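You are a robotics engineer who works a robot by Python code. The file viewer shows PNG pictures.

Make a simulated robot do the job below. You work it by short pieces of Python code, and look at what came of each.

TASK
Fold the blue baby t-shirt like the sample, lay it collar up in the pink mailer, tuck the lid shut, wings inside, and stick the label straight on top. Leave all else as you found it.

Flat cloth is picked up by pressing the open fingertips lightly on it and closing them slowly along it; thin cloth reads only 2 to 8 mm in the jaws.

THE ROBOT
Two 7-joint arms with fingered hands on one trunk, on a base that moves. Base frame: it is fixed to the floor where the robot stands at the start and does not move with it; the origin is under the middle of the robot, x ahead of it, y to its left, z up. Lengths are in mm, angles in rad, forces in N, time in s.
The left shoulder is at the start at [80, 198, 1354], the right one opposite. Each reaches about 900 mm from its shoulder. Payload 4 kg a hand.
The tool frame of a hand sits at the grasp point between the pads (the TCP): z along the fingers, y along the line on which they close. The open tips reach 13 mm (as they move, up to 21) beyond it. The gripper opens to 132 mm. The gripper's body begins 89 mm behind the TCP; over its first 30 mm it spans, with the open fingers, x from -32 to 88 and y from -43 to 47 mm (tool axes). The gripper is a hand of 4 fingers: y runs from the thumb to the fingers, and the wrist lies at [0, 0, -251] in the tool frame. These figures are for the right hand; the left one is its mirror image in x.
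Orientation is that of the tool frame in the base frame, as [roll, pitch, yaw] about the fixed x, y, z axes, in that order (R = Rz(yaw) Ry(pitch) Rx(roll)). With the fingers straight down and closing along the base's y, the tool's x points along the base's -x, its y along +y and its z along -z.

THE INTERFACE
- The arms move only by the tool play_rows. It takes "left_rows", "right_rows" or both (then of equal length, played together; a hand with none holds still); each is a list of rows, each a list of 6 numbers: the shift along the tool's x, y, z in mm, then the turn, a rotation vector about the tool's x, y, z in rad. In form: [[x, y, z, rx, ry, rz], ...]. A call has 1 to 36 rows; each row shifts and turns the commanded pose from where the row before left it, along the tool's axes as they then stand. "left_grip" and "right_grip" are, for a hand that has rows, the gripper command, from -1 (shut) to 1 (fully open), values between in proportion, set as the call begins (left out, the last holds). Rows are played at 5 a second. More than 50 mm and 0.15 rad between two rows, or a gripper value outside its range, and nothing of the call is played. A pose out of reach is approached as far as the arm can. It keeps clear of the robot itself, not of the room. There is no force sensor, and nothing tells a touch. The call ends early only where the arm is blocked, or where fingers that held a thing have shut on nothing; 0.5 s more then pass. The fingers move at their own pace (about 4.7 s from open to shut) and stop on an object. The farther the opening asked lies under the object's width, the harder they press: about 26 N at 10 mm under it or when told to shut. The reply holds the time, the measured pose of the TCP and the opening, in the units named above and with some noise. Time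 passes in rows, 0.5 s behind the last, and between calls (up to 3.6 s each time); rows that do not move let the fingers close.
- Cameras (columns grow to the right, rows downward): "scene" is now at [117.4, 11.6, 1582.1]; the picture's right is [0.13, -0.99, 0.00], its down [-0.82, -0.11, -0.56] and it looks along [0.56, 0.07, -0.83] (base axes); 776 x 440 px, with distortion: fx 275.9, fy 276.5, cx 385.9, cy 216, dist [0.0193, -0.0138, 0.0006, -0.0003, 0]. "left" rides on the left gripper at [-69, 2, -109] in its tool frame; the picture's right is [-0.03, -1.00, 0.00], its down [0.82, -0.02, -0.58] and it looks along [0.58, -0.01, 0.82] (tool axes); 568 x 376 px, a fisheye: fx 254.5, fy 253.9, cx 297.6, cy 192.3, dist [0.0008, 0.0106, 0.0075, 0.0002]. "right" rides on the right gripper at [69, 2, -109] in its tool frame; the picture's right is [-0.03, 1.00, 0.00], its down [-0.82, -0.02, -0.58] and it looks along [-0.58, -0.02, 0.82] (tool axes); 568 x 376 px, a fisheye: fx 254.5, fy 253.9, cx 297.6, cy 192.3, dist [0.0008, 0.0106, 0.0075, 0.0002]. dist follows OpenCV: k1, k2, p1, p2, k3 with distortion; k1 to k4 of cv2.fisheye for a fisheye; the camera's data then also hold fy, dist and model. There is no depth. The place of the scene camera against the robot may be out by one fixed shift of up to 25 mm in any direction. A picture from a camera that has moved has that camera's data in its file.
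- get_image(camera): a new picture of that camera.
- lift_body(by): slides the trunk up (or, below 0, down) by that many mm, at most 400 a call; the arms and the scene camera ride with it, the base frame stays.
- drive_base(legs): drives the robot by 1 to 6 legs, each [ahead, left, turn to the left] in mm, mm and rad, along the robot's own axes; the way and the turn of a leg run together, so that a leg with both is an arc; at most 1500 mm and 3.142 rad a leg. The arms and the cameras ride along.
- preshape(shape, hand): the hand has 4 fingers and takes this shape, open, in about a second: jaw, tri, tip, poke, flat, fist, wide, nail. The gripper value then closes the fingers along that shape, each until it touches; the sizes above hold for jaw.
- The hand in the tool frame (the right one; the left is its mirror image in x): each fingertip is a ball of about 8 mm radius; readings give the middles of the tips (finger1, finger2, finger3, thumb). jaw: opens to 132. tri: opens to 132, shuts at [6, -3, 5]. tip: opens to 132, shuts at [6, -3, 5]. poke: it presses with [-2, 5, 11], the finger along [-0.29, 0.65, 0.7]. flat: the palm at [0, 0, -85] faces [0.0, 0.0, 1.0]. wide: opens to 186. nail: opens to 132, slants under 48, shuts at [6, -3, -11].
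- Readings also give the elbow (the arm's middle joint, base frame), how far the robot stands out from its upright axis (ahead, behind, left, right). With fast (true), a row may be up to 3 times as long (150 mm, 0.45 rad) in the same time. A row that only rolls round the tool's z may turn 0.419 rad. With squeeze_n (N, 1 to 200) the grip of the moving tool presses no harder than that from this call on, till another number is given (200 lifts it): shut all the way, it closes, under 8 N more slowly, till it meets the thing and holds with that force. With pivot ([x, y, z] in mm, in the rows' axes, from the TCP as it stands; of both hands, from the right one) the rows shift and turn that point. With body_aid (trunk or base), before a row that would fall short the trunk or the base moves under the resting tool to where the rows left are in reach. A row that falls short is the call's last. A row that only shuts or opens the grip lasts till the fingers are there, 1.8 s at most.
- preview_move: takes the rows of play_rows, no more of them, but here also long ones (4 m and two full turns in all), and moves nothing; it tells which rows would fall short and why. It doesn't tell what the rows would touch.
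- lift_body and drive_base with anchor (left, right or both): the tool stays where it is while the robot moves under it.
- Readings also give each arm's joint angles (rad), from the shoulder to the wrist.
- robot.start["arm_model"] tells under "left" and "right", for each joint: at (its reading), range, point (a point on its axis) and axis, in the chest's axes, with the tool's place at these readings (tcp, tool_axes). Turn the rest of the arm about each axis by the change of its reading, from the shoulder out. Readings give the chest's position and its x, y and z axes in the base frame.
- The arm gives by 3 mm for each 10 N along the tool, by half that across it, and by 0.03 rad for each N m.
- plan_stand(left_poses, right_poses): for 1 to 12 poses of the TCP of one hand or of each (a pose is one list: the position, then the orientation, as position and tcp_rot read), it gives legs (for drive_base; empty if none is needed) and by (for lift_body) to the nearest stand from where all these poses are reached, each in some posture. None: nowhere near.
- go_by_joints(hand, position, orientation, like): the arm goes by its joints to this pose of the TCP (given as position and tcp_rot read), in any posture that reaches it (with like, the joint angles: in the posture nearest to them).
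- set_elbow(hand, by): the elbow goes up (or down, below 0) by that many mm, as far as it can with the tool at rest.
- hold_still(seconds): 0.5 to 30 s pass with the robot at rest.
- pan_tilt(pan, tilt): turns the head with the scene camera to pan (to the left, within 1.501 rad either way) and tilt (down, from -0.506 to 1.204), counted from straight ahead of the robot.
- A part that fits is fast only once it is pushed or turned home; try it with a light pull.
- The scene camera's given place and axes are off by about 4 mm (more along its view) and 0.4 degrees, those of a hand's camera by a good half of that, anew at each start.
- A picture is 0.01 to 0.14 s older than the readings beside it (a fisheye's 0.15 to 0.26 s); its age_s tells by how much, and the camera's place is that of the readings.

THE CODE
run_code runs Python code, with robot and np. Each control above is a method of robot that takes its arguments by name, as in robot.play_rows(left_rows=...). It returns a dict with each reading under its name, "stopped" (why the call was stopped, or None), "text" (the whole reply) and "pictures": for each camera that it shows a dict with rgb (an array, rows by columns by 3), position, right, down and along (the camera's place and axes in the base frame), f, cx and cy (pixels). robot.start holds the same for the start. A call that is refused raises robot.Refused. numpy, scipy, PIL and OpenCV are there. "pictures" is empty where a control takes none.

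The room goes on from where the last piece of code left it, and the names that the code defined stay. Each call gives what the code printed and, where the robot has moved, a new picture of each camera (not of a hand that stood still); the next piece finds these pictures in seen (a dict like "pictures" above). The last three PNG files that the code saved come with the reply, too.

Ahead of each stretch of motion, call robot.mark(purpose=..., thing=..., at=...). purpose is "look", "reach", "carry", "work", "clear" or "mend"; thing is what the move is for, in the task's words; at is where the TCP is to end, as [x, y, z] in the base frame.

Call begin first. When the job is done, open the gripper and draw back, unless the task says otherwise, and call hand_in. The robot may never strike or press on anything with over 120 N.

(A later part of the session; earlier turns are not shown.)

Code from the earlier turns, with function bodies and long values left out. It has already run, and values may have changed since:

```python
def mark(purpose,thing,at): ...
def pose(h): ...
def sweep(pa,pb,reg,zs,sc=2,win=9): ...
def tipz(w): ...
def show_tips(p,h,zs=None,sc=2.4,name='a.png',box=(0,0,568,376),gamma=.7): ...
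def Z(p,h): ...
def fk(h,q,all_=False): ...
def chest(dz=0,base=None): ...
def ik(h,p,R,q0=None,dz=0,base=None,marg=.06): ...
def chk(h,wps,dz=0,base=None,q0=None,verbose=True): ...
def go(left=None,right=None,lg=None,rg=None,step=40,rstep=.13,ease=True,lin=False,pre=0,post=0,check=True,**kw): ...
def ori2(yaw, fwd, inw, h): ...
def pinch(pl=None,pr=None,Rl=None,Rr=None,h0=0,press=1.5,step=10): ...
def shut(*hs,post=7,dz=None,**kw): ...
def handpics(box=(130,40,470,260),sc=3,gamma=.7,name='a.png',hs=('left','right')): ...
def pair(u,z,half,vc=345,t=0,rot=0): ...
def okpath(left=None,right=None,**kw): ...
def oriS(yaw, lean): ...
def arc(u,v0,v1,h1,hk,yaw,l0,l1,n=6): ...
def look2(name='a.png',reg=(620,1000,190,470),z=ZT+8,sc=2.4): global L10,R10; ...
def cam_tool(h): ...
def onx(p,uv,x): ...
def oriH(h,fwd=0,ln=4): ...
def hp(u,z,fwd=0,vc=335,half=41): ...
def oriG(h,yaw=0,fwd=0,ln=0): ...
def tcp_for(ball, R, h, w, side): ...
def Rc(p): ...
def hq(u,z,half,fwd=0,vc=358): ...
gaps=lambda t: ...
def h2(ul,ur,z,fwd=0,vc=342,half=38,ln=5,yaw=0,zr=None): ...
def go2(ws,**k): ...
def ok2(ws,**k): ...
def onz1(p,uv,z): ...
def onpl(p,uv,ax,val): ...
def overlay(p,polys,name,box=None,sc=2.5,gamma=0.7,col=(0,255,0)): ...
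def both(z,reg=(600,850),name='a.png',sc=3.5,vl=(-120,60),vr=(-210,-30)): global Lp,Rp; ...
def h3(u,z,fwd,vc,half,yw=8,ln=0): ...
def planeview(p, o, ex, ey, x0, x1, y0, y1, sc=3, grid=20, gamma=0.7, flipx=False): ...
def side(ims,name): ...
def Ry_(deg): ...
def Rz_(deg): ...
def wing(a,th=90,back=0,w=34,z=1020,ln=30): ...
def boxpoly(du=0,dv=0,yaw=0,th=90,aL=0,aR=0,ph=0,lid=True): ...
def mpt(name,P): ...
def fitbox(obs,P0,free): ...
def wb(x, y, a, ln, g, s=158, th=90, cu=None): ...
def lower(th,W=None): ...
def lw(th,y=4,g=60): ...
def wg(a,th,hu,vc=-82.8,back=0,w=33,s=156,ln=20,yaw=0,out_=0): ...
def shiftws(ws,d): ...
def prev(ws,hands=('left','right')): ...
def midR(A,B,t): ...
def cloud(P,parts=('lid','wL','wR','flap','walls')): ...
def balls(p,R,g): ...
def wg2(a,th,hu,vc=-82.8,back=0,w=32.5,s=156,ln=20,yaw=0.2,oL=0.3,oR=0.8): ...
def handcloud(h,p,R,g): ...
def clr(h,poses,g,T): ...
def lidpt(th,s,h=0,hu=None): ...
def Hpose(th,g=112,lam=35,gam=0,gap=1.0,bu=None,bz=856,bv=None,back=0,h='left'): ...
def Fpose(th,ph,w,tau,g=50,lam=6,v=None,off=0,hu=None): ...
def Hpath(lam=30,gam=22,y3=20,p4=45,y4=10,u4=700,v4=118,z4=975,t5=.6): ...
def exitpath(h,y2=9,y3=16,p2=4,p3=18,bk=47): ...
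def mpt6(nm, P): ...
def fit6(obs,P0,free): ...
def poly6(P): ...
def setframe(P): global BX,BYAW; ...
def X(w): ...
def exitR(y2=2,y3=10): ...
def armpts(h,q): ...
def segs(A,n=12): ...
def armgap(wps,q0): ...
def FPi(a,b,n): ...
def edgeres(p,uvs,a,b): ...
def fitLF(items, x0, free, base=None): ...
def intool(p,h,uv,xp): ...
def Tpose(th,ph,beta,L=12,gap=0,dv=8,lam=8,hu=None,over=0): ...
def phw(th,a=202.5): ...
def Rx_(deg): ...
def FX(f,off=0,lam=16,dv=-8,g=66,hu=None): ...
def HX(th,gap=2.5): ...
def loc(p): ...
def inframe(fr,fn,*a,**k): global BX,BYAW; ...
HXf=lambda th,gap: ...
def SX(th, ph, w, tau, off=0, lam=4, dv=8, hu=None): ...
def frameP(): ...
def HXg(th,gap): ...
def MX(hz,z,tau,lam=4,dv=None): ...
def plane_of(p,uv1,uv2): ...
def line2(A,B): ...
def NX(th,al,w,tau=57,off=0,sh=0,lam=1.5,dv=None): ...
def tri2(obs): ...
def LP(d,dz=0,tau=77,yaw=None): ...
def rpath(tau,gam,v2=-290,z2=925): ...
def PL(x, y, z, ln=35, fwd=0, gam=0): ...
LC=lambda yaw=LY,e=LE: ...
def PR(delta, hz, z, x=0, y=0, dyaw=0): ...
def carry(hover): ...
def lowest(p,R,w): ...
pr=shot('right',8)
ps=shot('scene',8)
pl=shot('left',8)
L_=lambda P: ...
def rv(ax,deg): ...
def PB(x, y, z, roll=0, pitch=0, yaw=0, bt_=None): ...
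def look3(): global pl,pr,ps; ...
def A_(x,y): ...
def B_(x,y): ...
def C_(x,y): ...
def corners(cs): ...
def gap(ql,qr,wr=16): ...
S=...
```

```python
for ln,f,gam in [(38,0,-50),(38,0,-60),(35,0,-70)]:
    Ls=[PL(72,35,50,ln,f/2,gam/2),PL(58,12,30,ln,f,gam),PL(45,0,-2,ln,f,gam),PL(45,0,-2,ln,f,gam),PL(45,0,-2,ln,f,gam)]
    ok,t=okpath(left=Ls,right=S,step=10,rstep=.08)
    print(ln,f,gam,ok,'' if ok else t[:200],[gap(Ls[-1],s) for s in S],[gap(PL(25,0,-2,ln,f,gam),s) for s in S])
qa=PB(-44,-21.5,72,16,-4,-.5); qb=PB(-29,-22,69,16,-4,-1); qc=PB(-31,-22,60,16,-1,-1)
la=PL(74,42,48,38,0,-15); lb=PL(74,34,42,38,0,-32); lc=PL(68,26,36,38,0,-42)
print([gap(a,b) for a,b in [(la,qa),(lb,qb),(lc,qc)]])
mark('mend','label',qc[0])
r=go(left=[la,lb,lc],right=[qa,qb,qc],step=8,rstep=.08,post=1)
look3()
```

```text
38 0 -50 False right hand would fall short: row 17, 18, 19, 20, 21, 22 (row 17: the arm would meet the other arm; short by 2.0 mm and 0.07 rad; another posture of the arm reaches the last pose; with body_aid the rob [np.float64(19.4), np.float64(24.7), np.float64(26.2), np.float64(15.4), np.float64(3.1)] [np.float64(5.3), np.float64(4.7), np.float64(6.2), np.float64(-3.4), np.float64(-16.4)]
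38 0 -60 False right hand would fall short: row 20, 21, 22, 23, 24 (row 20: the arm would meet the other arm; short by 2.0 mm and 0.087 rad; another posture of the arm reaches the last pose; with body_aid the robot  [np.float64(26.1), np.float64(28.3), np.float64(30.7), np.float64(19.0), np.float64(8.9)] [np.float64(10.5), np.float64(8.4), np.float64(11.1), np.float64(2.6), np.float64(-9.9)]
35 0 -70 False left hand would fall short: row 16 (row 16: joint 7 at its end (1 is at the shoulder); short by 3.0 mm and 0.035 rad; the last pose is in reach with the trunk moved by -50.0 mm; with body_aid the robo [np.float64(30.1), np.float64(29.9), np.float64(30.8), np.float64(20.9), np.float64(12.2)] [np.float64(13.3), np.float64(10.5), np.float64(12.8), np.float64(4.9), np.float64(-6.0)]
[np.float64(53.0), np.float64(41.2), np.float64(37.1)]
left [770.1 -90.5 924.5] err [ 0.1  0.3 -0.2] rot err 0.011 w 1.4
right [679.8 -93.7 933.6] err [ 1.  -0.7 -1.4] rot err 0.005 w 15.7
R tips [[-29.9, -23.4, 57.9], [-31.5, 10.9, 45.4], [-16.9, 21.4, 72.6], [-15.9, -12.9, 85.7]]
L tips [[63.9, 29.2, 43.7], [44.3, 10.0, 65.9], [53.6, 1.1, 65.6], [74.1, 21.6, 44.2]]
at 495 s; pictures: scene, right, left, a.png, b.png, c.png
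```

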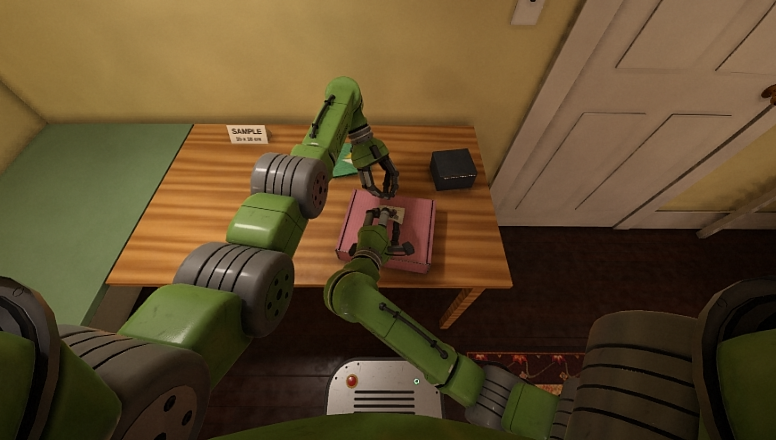

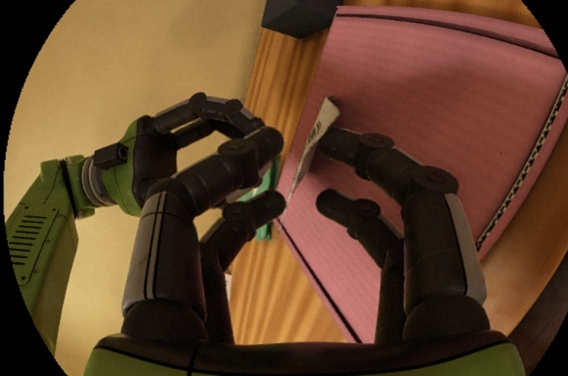

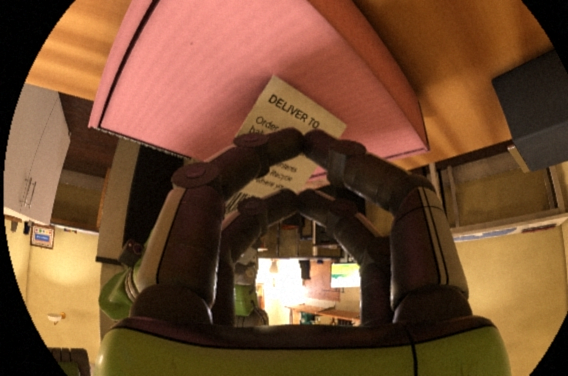

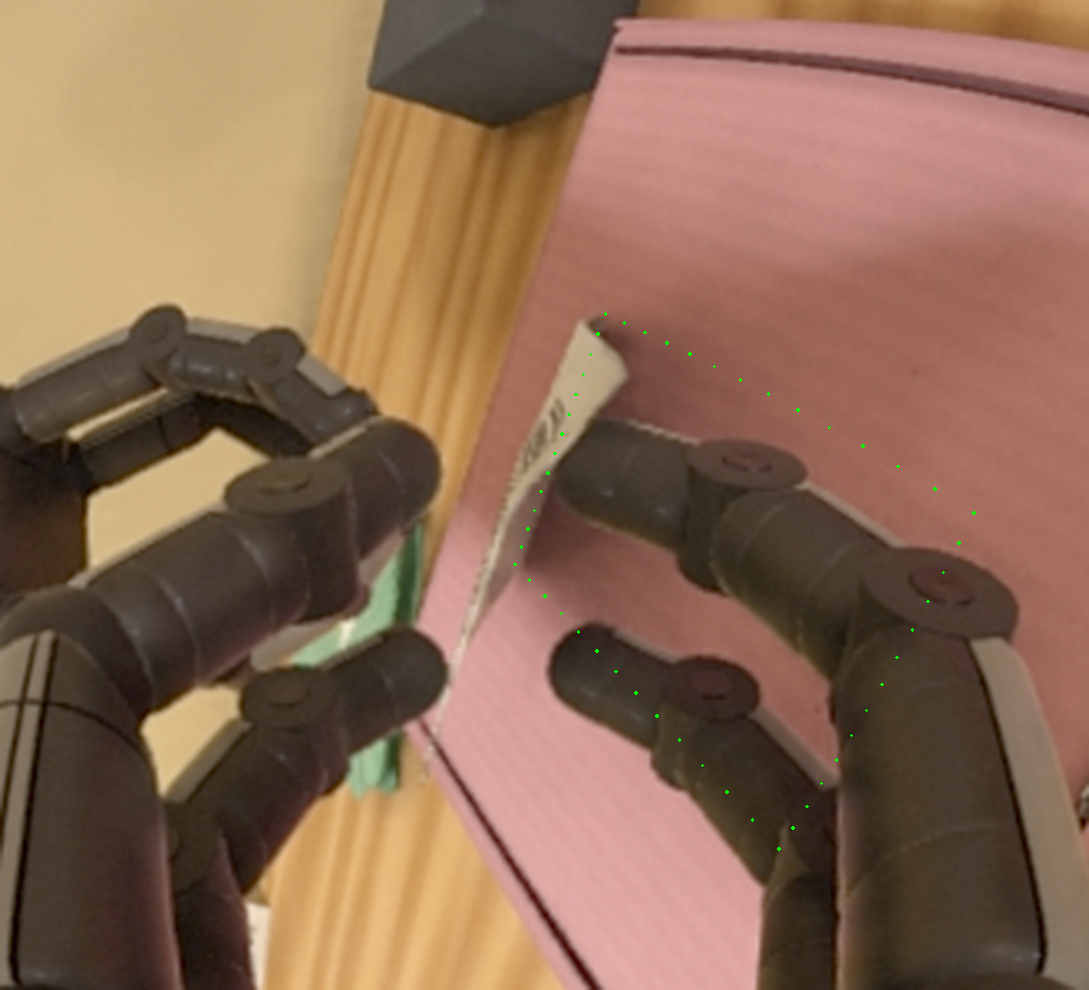

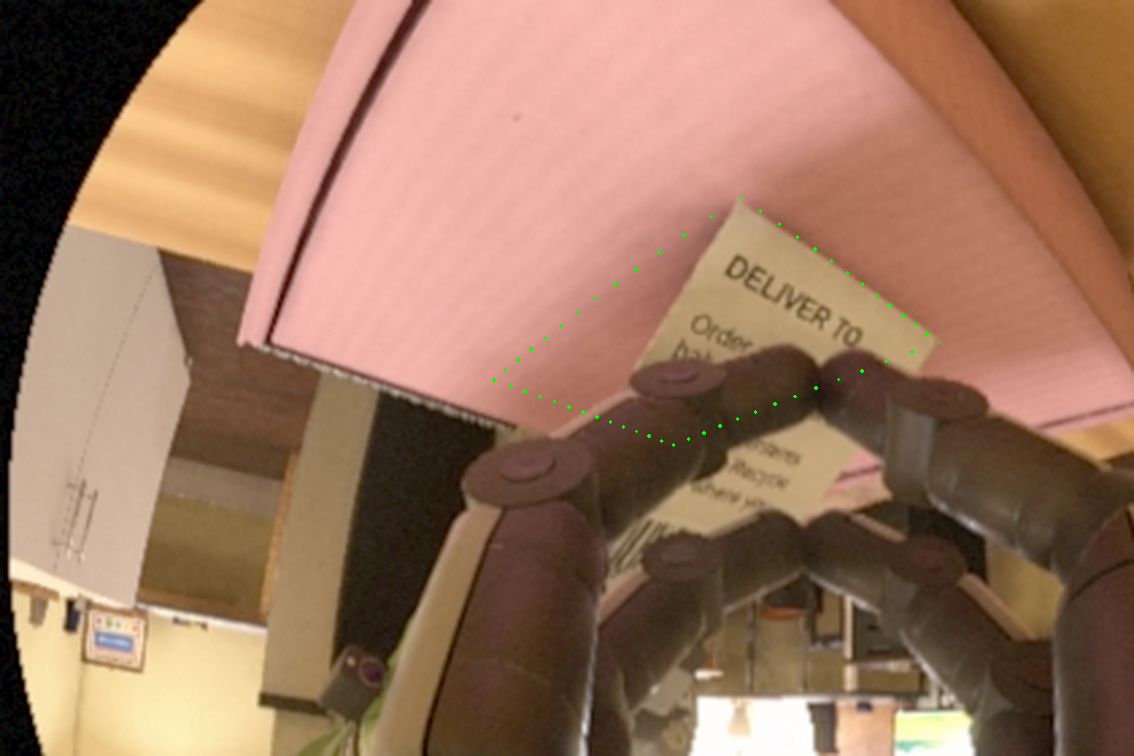

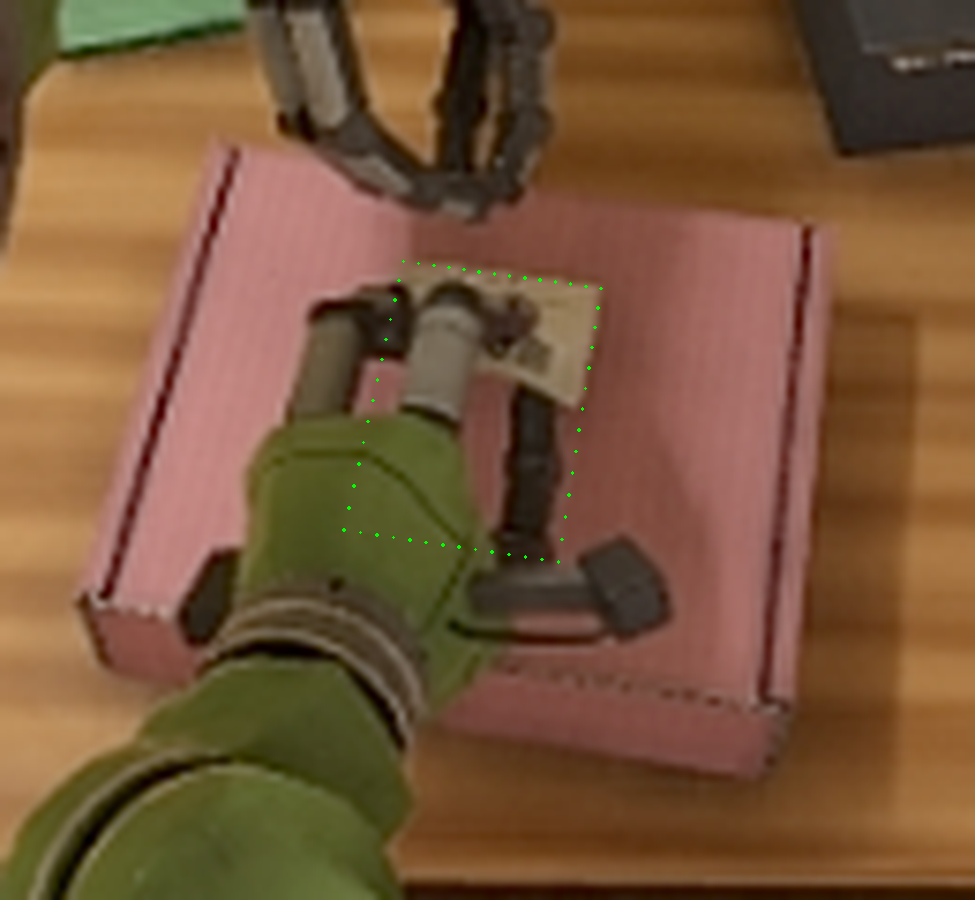

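```python
qs=[PB(-37,-22,55,16,8,-1),PB(-46,-22,41,16,16,-1),PB(-52,-22,26,15,23,-1)]
ld=PL(56,12,26,38,0,-42)
print([lowest(*q,16)[1] for q in qs],gap(ld,qs[-1]),okpath(right=qs,left=[lc,lc,ld],step=6,rstep=.06)[0])
mark('carry','label',qs[-1][0])
r=go(right=qs,left=[midR(lc,ld,.33) if False else PL(64,21,33,38,0,-42),PL(60,16,29,38,0,-42),ld],step=6,rstep=.06,post=1)
look3()
```

```text
[np.float64(29.5), np.float64(19.8), np.float64(8.1)] 34.8 True
left [ 755.8 -102.4  914.4] err [ 0.   0.3 -0.3] rot err 0.010 w 0.8
right [662.9 -90.8 898.8] err [ 1.  -0.4 -1.1] rot err 0.010 w 15.1
R tips [[-50.0, -22.9, 23.2], [-57.2, 11.7, 14.2], [-32.6, 21.2, 33.4], [-27.1, -13.4, 44.1]]
L tips [[51.8, 15.1, 33.6], [32.2, -4.1, 55.7], [41.5, -13.0, 55.5], [62.0, 7.5, 34.2]]
at 497 s; pictures: scene, right, left, a.png, b.png, c.png
```

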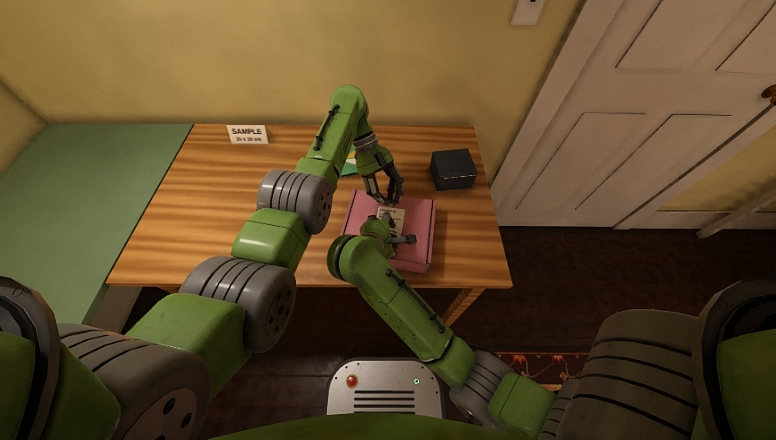

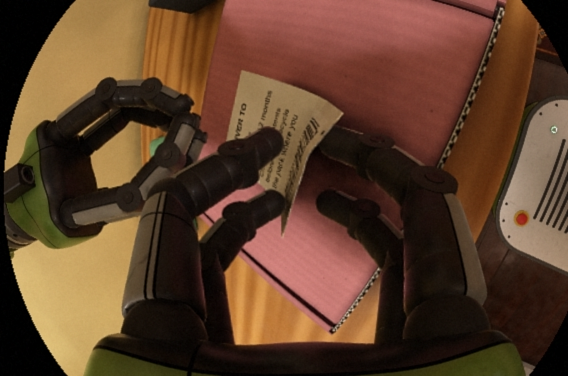

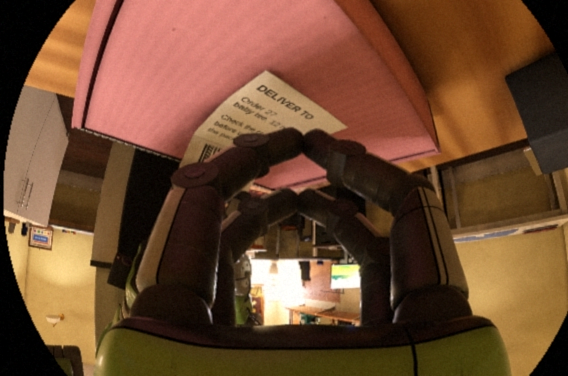

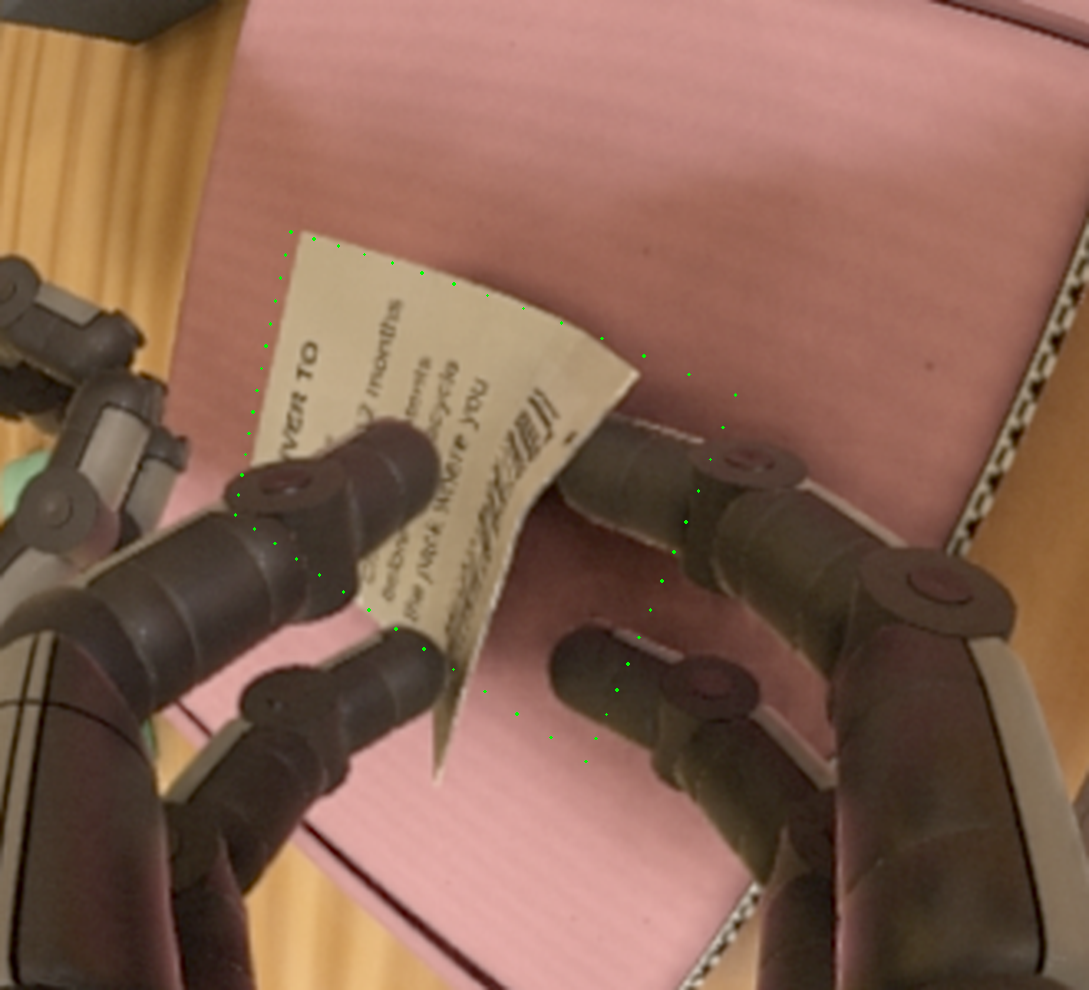

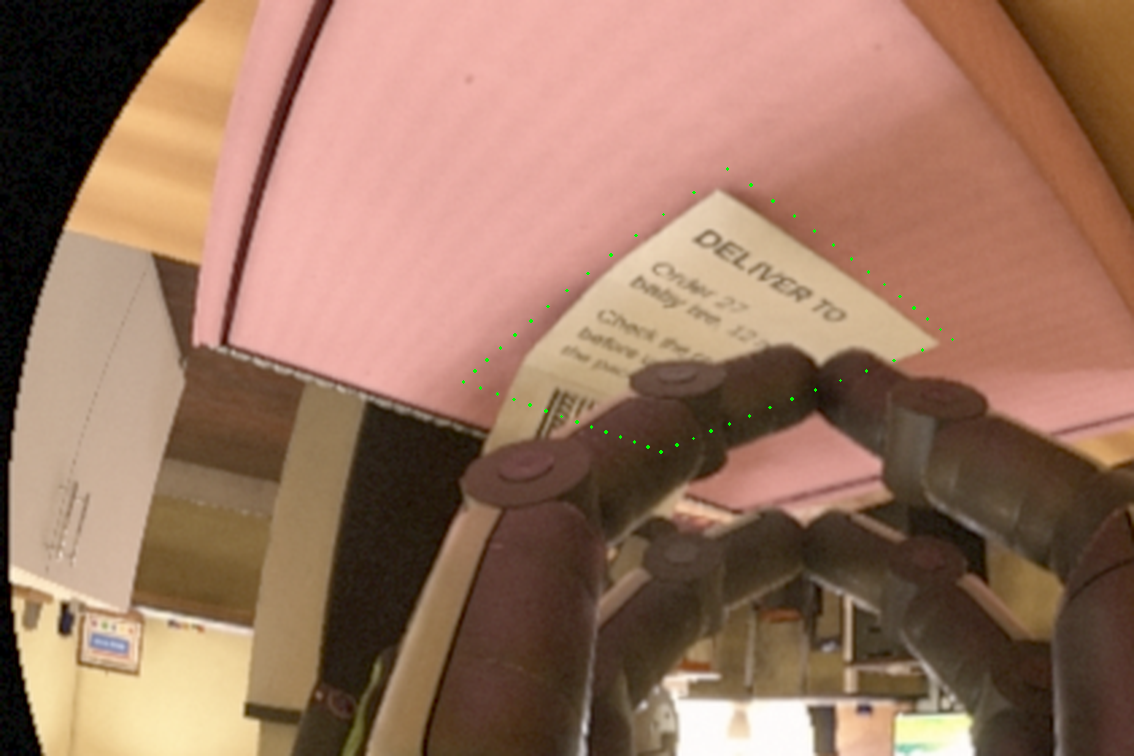

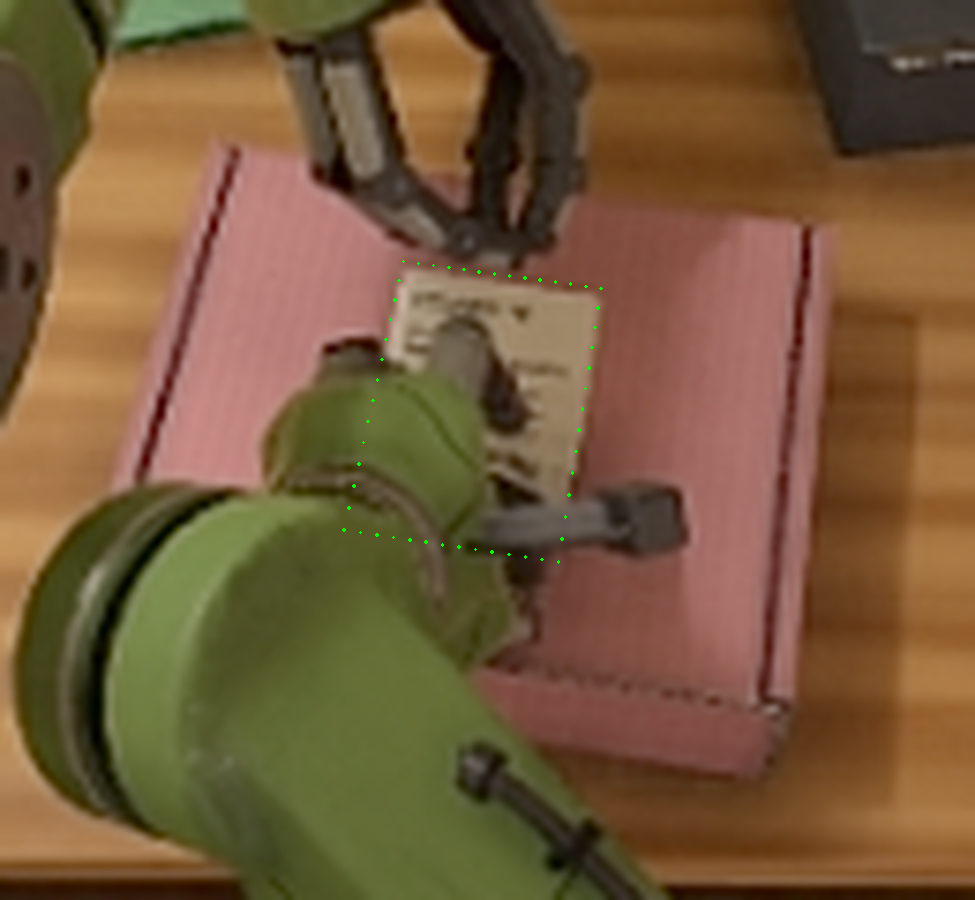

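```python
le=PL(43,2,12,38,0,-42); lf=PL(40,0,4,38,0,-42); lg_=PL(40,0,-3.5,38,0,-42)
qs=[PB(-56,-22,21,13,33,-1),PB(-60,-22,17.5,11,45,-1)]
print([lowest(*q,16)[1] for q in qs],[gap(lg_,q) for q in qs],okpath(right=qs,left=[lf,lg_],step=6,rstep=.06))
mark('work','label',lg_[0])
r=go(left=[le,lf,lg_],step=7,post=2)
print(okpath(right=qs+[PB(-85,-22,19,11,48,-1)],step=6,rstep=.06))
look3()
```

```text
[np.float64(5.1), np.float64(3.8)] [np.float64(12.9), np.float64(4.9)] (True, 'every row is in reach\nleft fingertips at the last pose, as now bent (base frame): [[729.0, -177.0, 870.0], [704.0, -191.0, 892.0], [711.0, -201.0, 892.0], [737.0, -188.0, 871.0]]\nright fingertips at the last pose, as now bent (base frame): [[631.0, -176.0, 881.0], [633.0, -141.0, 876.0], [664.0, -142.0, 884.0], [661.0, -178.0, 891.0]]')
left [ 737.8 -111.2  888.6] err [-0.2  0.7  3.4] rot err 0.006 w 0.3
(True, 'every row is in reach\nright fingertips at the last pose, as now bent (base frame): [[606.0, -170.0, 882.0], [608.0, -134.0, 878.0], [640.0, -135.0, 885.0], [637.0, -172.0, 891.0]]')
R tips [[-50.6, -23.0, 23.5], [-57.8, 11.6, 14.5], [-33.3, 21.2, 33.7], [-27.7, -13.5, 44.4]]
L tips [[36.0, 4.5, 8.1], [17.4, -17.5, 30.6], [23.1, -22.9, 30.5], [43.1, -1.8, 7.7]]
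at 500 s; pictures: scene, left, a.png, b.png, c.png
```

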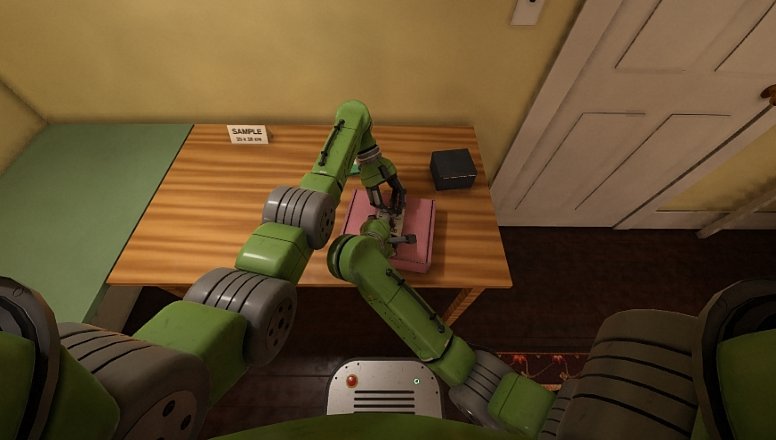

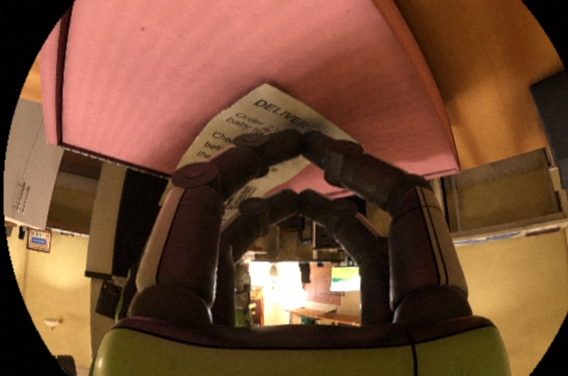

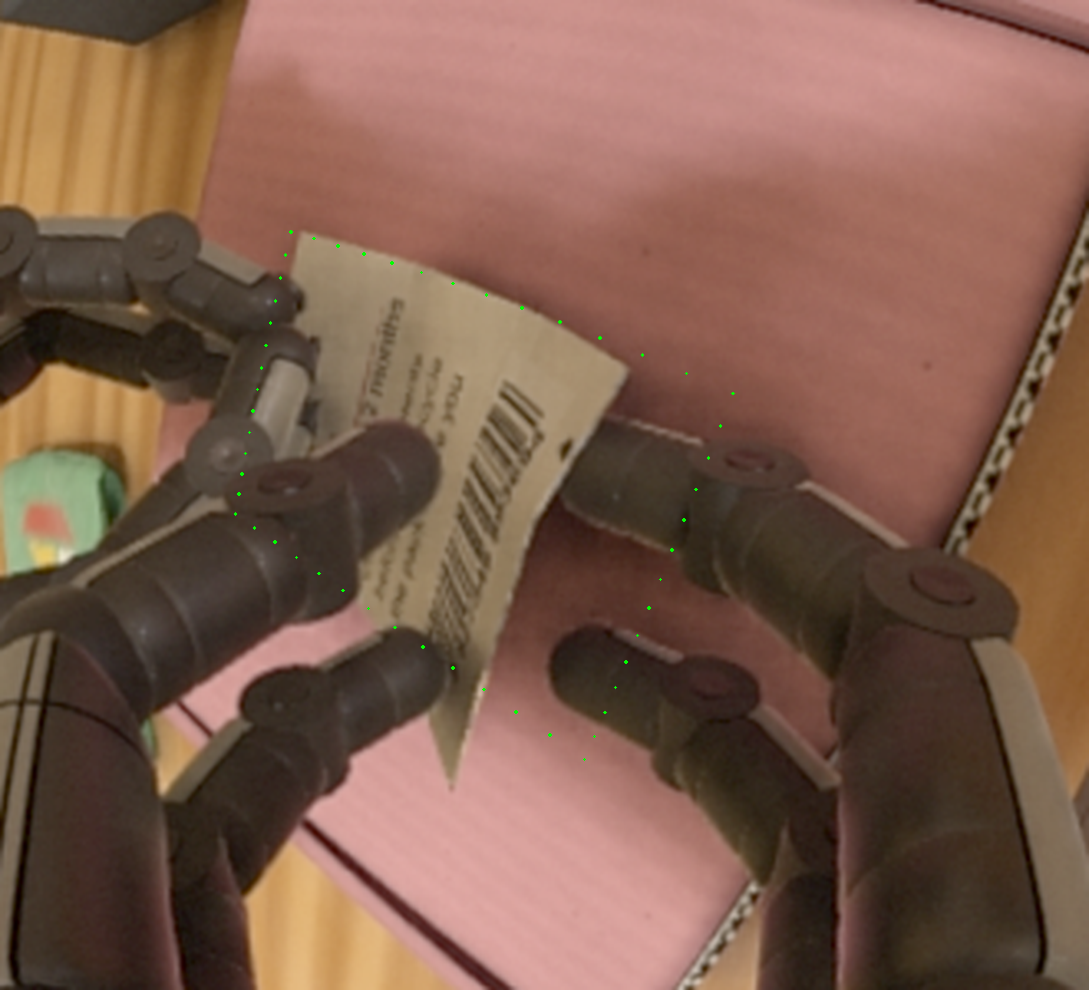

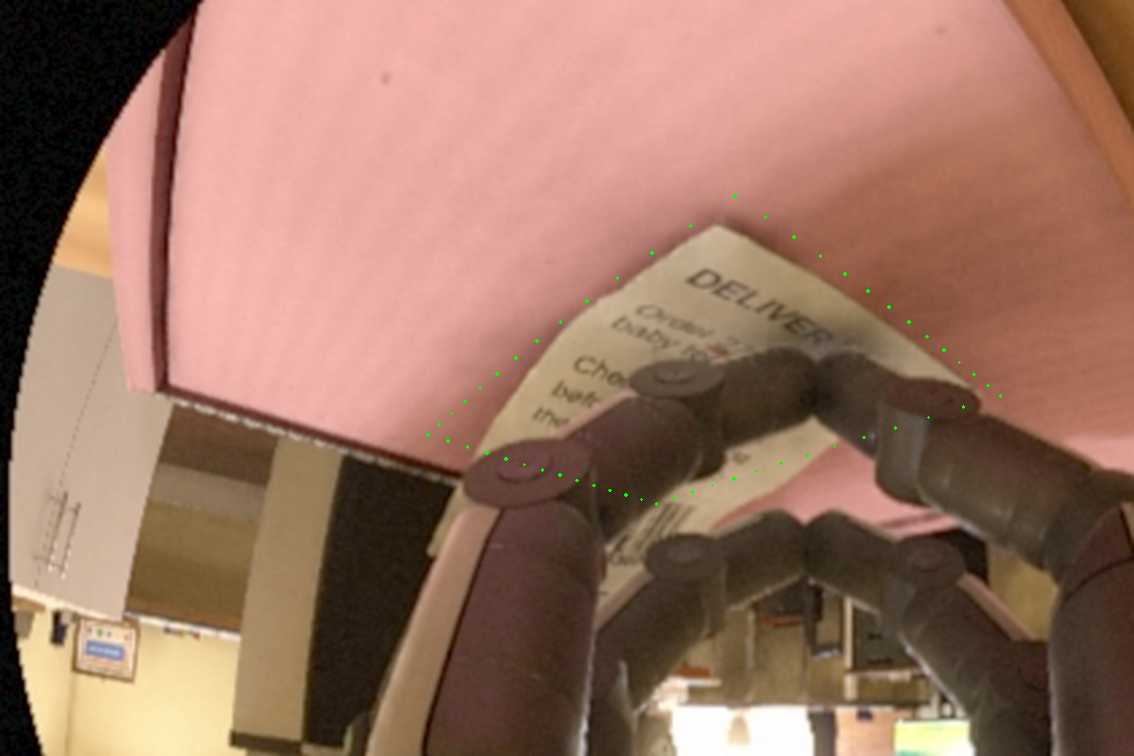

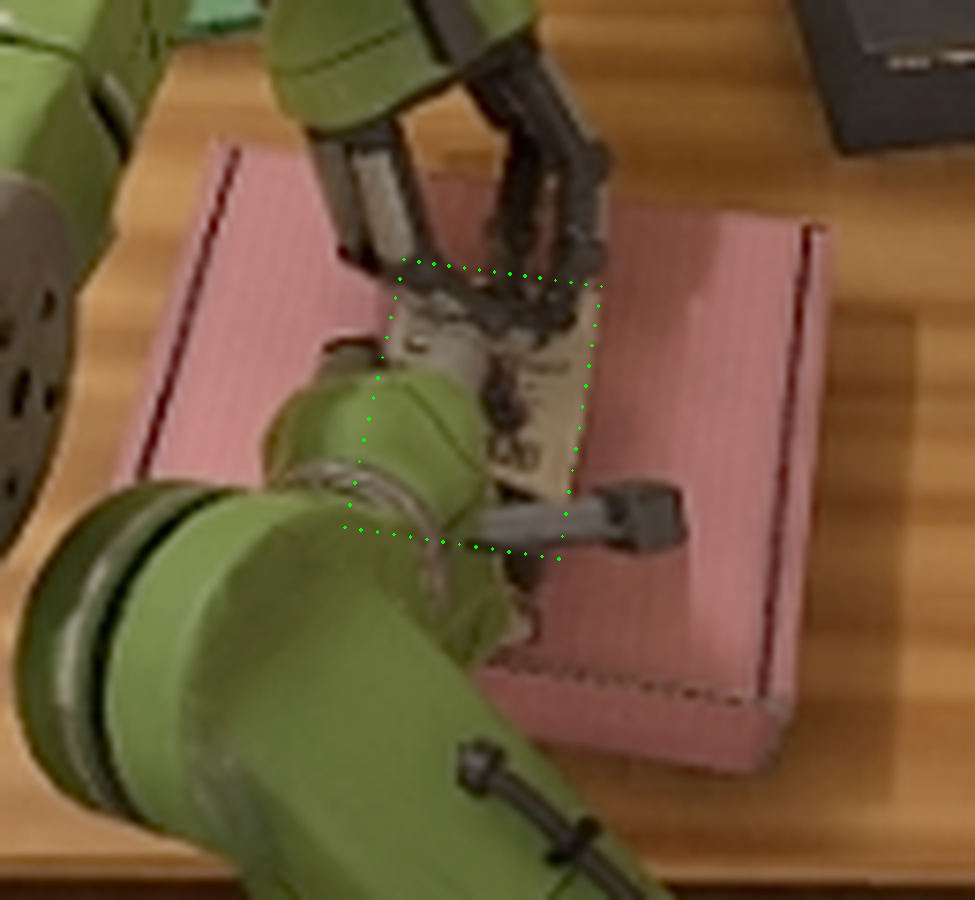

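```python
qs=[PB(-56.5,-22,21,13,33,-1),PB(-62,-22,17.5,11,45,-1)]
mark('clear','label',qs[-1][0])
r=go(right=qs,step=4,rstep=.06,post=1)
look3(); print(np.round(L_(balls(*pose('right'),15.4)),1).tolist())
```

```text
right [656.5 -90.9 888.6] err [ 0.7 -0.6 -0.8] rot err 0.010 w 14.9
R tips [[-60.9, -23.2, 14.6], [-68.8, 12.1, 10.3], [-38.3, 19.5, 19.2], [-31.3, -15.9, 25.8]]
L tips [[36.8, 4.4, 7.8], [17.8, -16.3, 31.2], [24.7, -22.5, 31.5], [44.3, -1.3, 9.1]]
[[-61.2, -22.5, 16.5], [-32.0, -15.3, 25.5], [-68.1, 12.5, 11.0], [-38.9, 19.7, 20.0]]
at 502 s; pictures: scene, right, a.png, b.png, c.png
```

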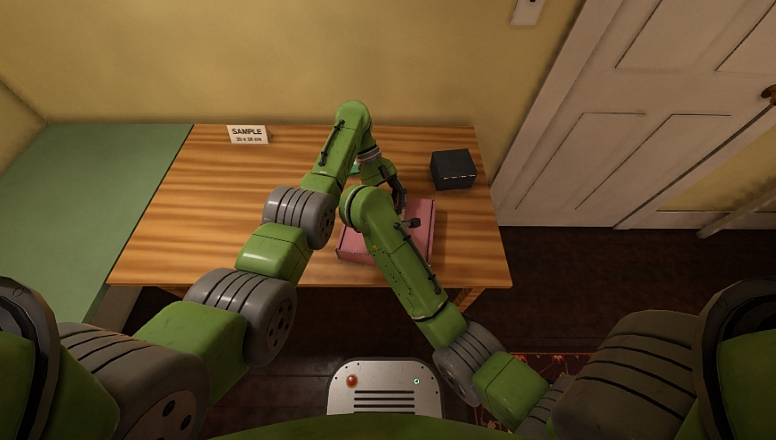

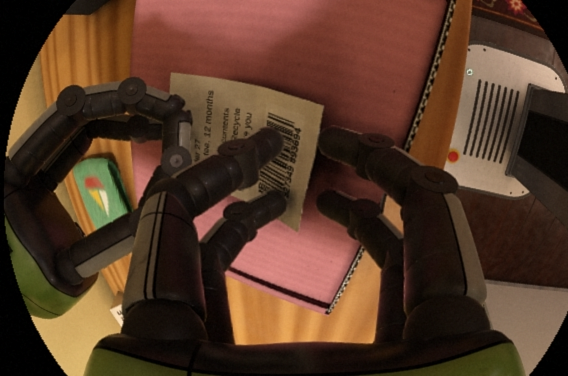

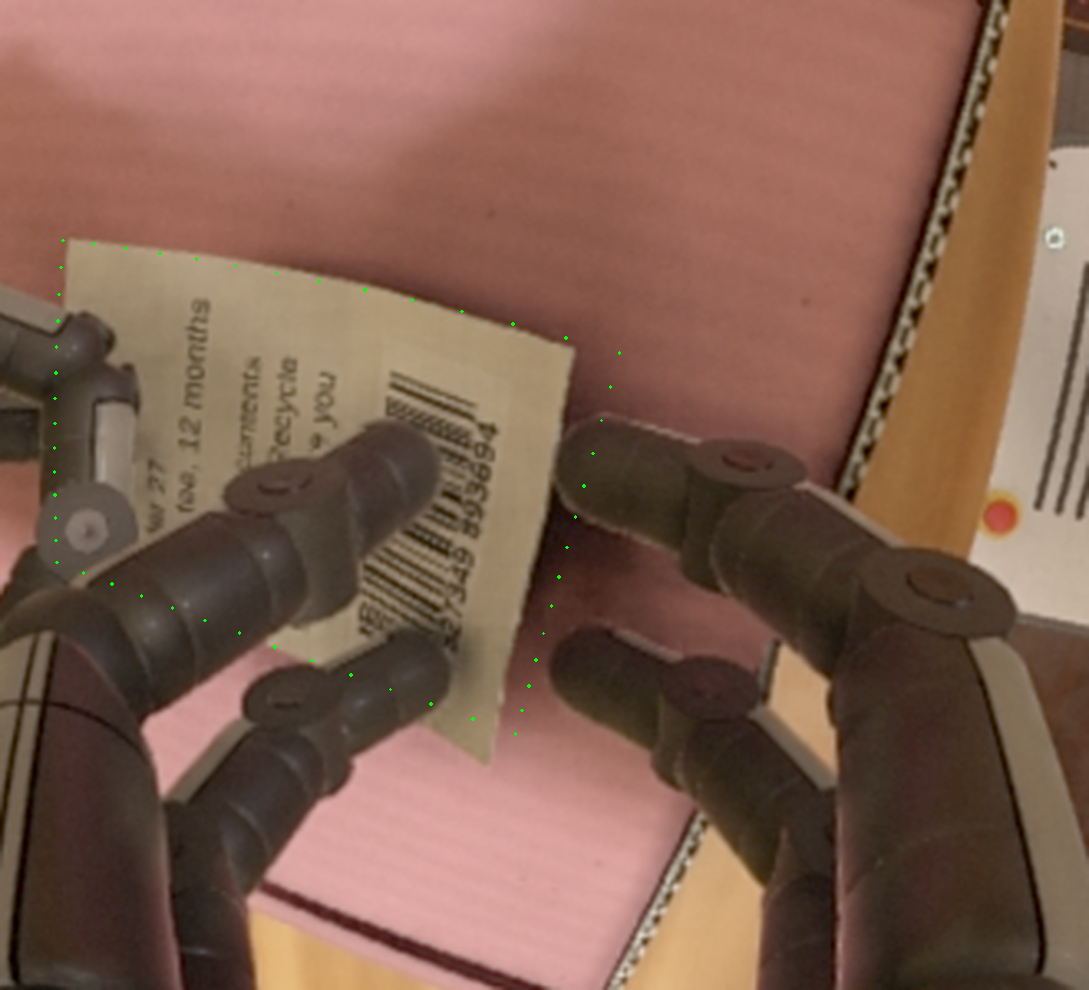

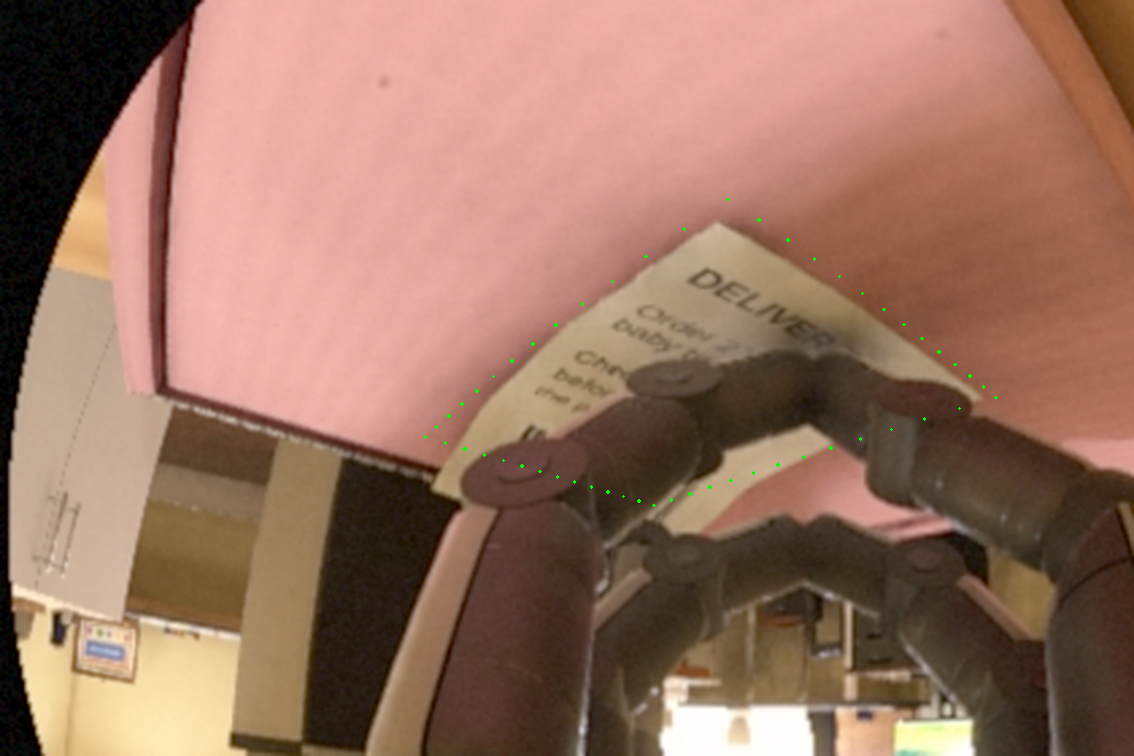

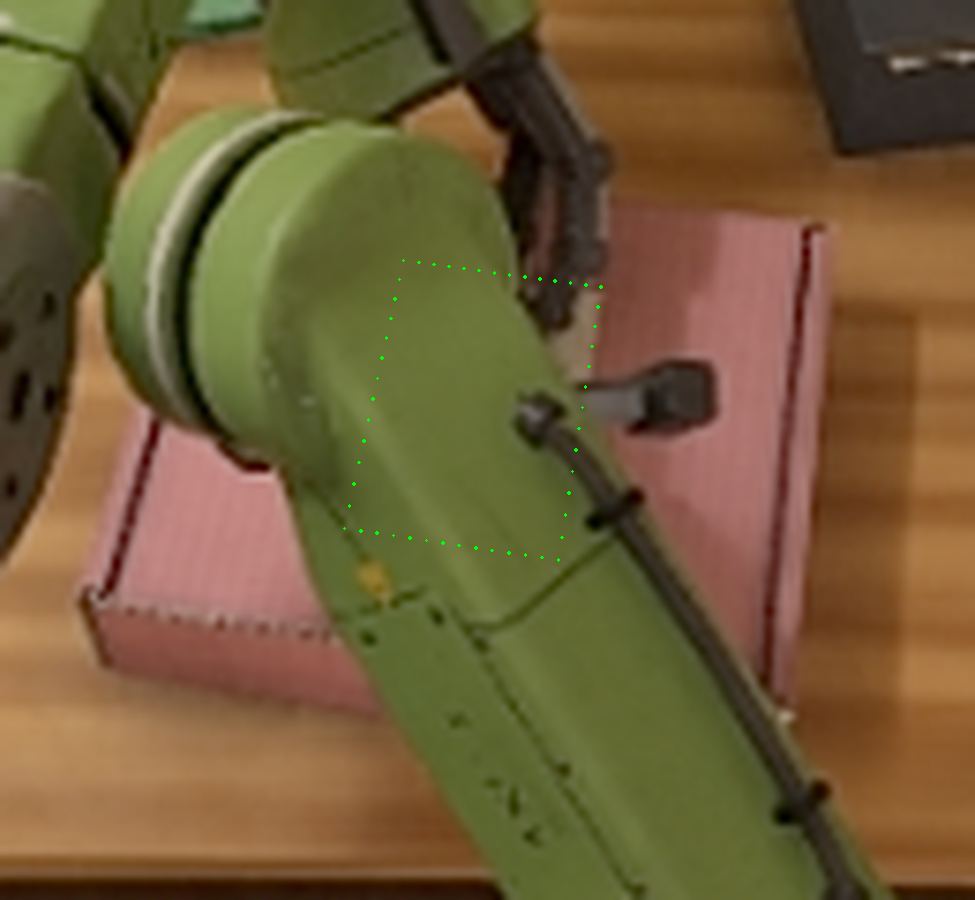

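```python
qs=[PB(-67,-22,17.5,9,46,-1),PB(-74,-22,17.5,7,47,-1)]
mark('clear','label',qs[-1][0])
r=go(right=qs,step=3,rstep=.05,post=1)
look3(); print(np.round(L_(balls(*pose('right'),15.4)),1).tolist())
```

```text
right [645.9 -90.2 888.2] err [ 0.5 -0.8 -1.4] rot err 0.010 w 14.9
R tips [[-73.0, -23.5, 14.1], [-78.9, 12.3, 10.7], [-47.8, 17.8, 18.8], [-42.7, -18.2, 24.4]]
L tips [[36.8, 4.3, 7.8], [17.8, -16.4, 31.2], [24.7, -22.6, 31.5], [44.3, -1.4, 9.1]]
[[-73.3, -22.7, 16.0], [-43.4, -17.5, 24.2], [-78.2, 12.6, 11.4], [-48.4, 17.9, 19.6]]
at 503 s; pictures: scene, right, a.png, b.png, c.png
```

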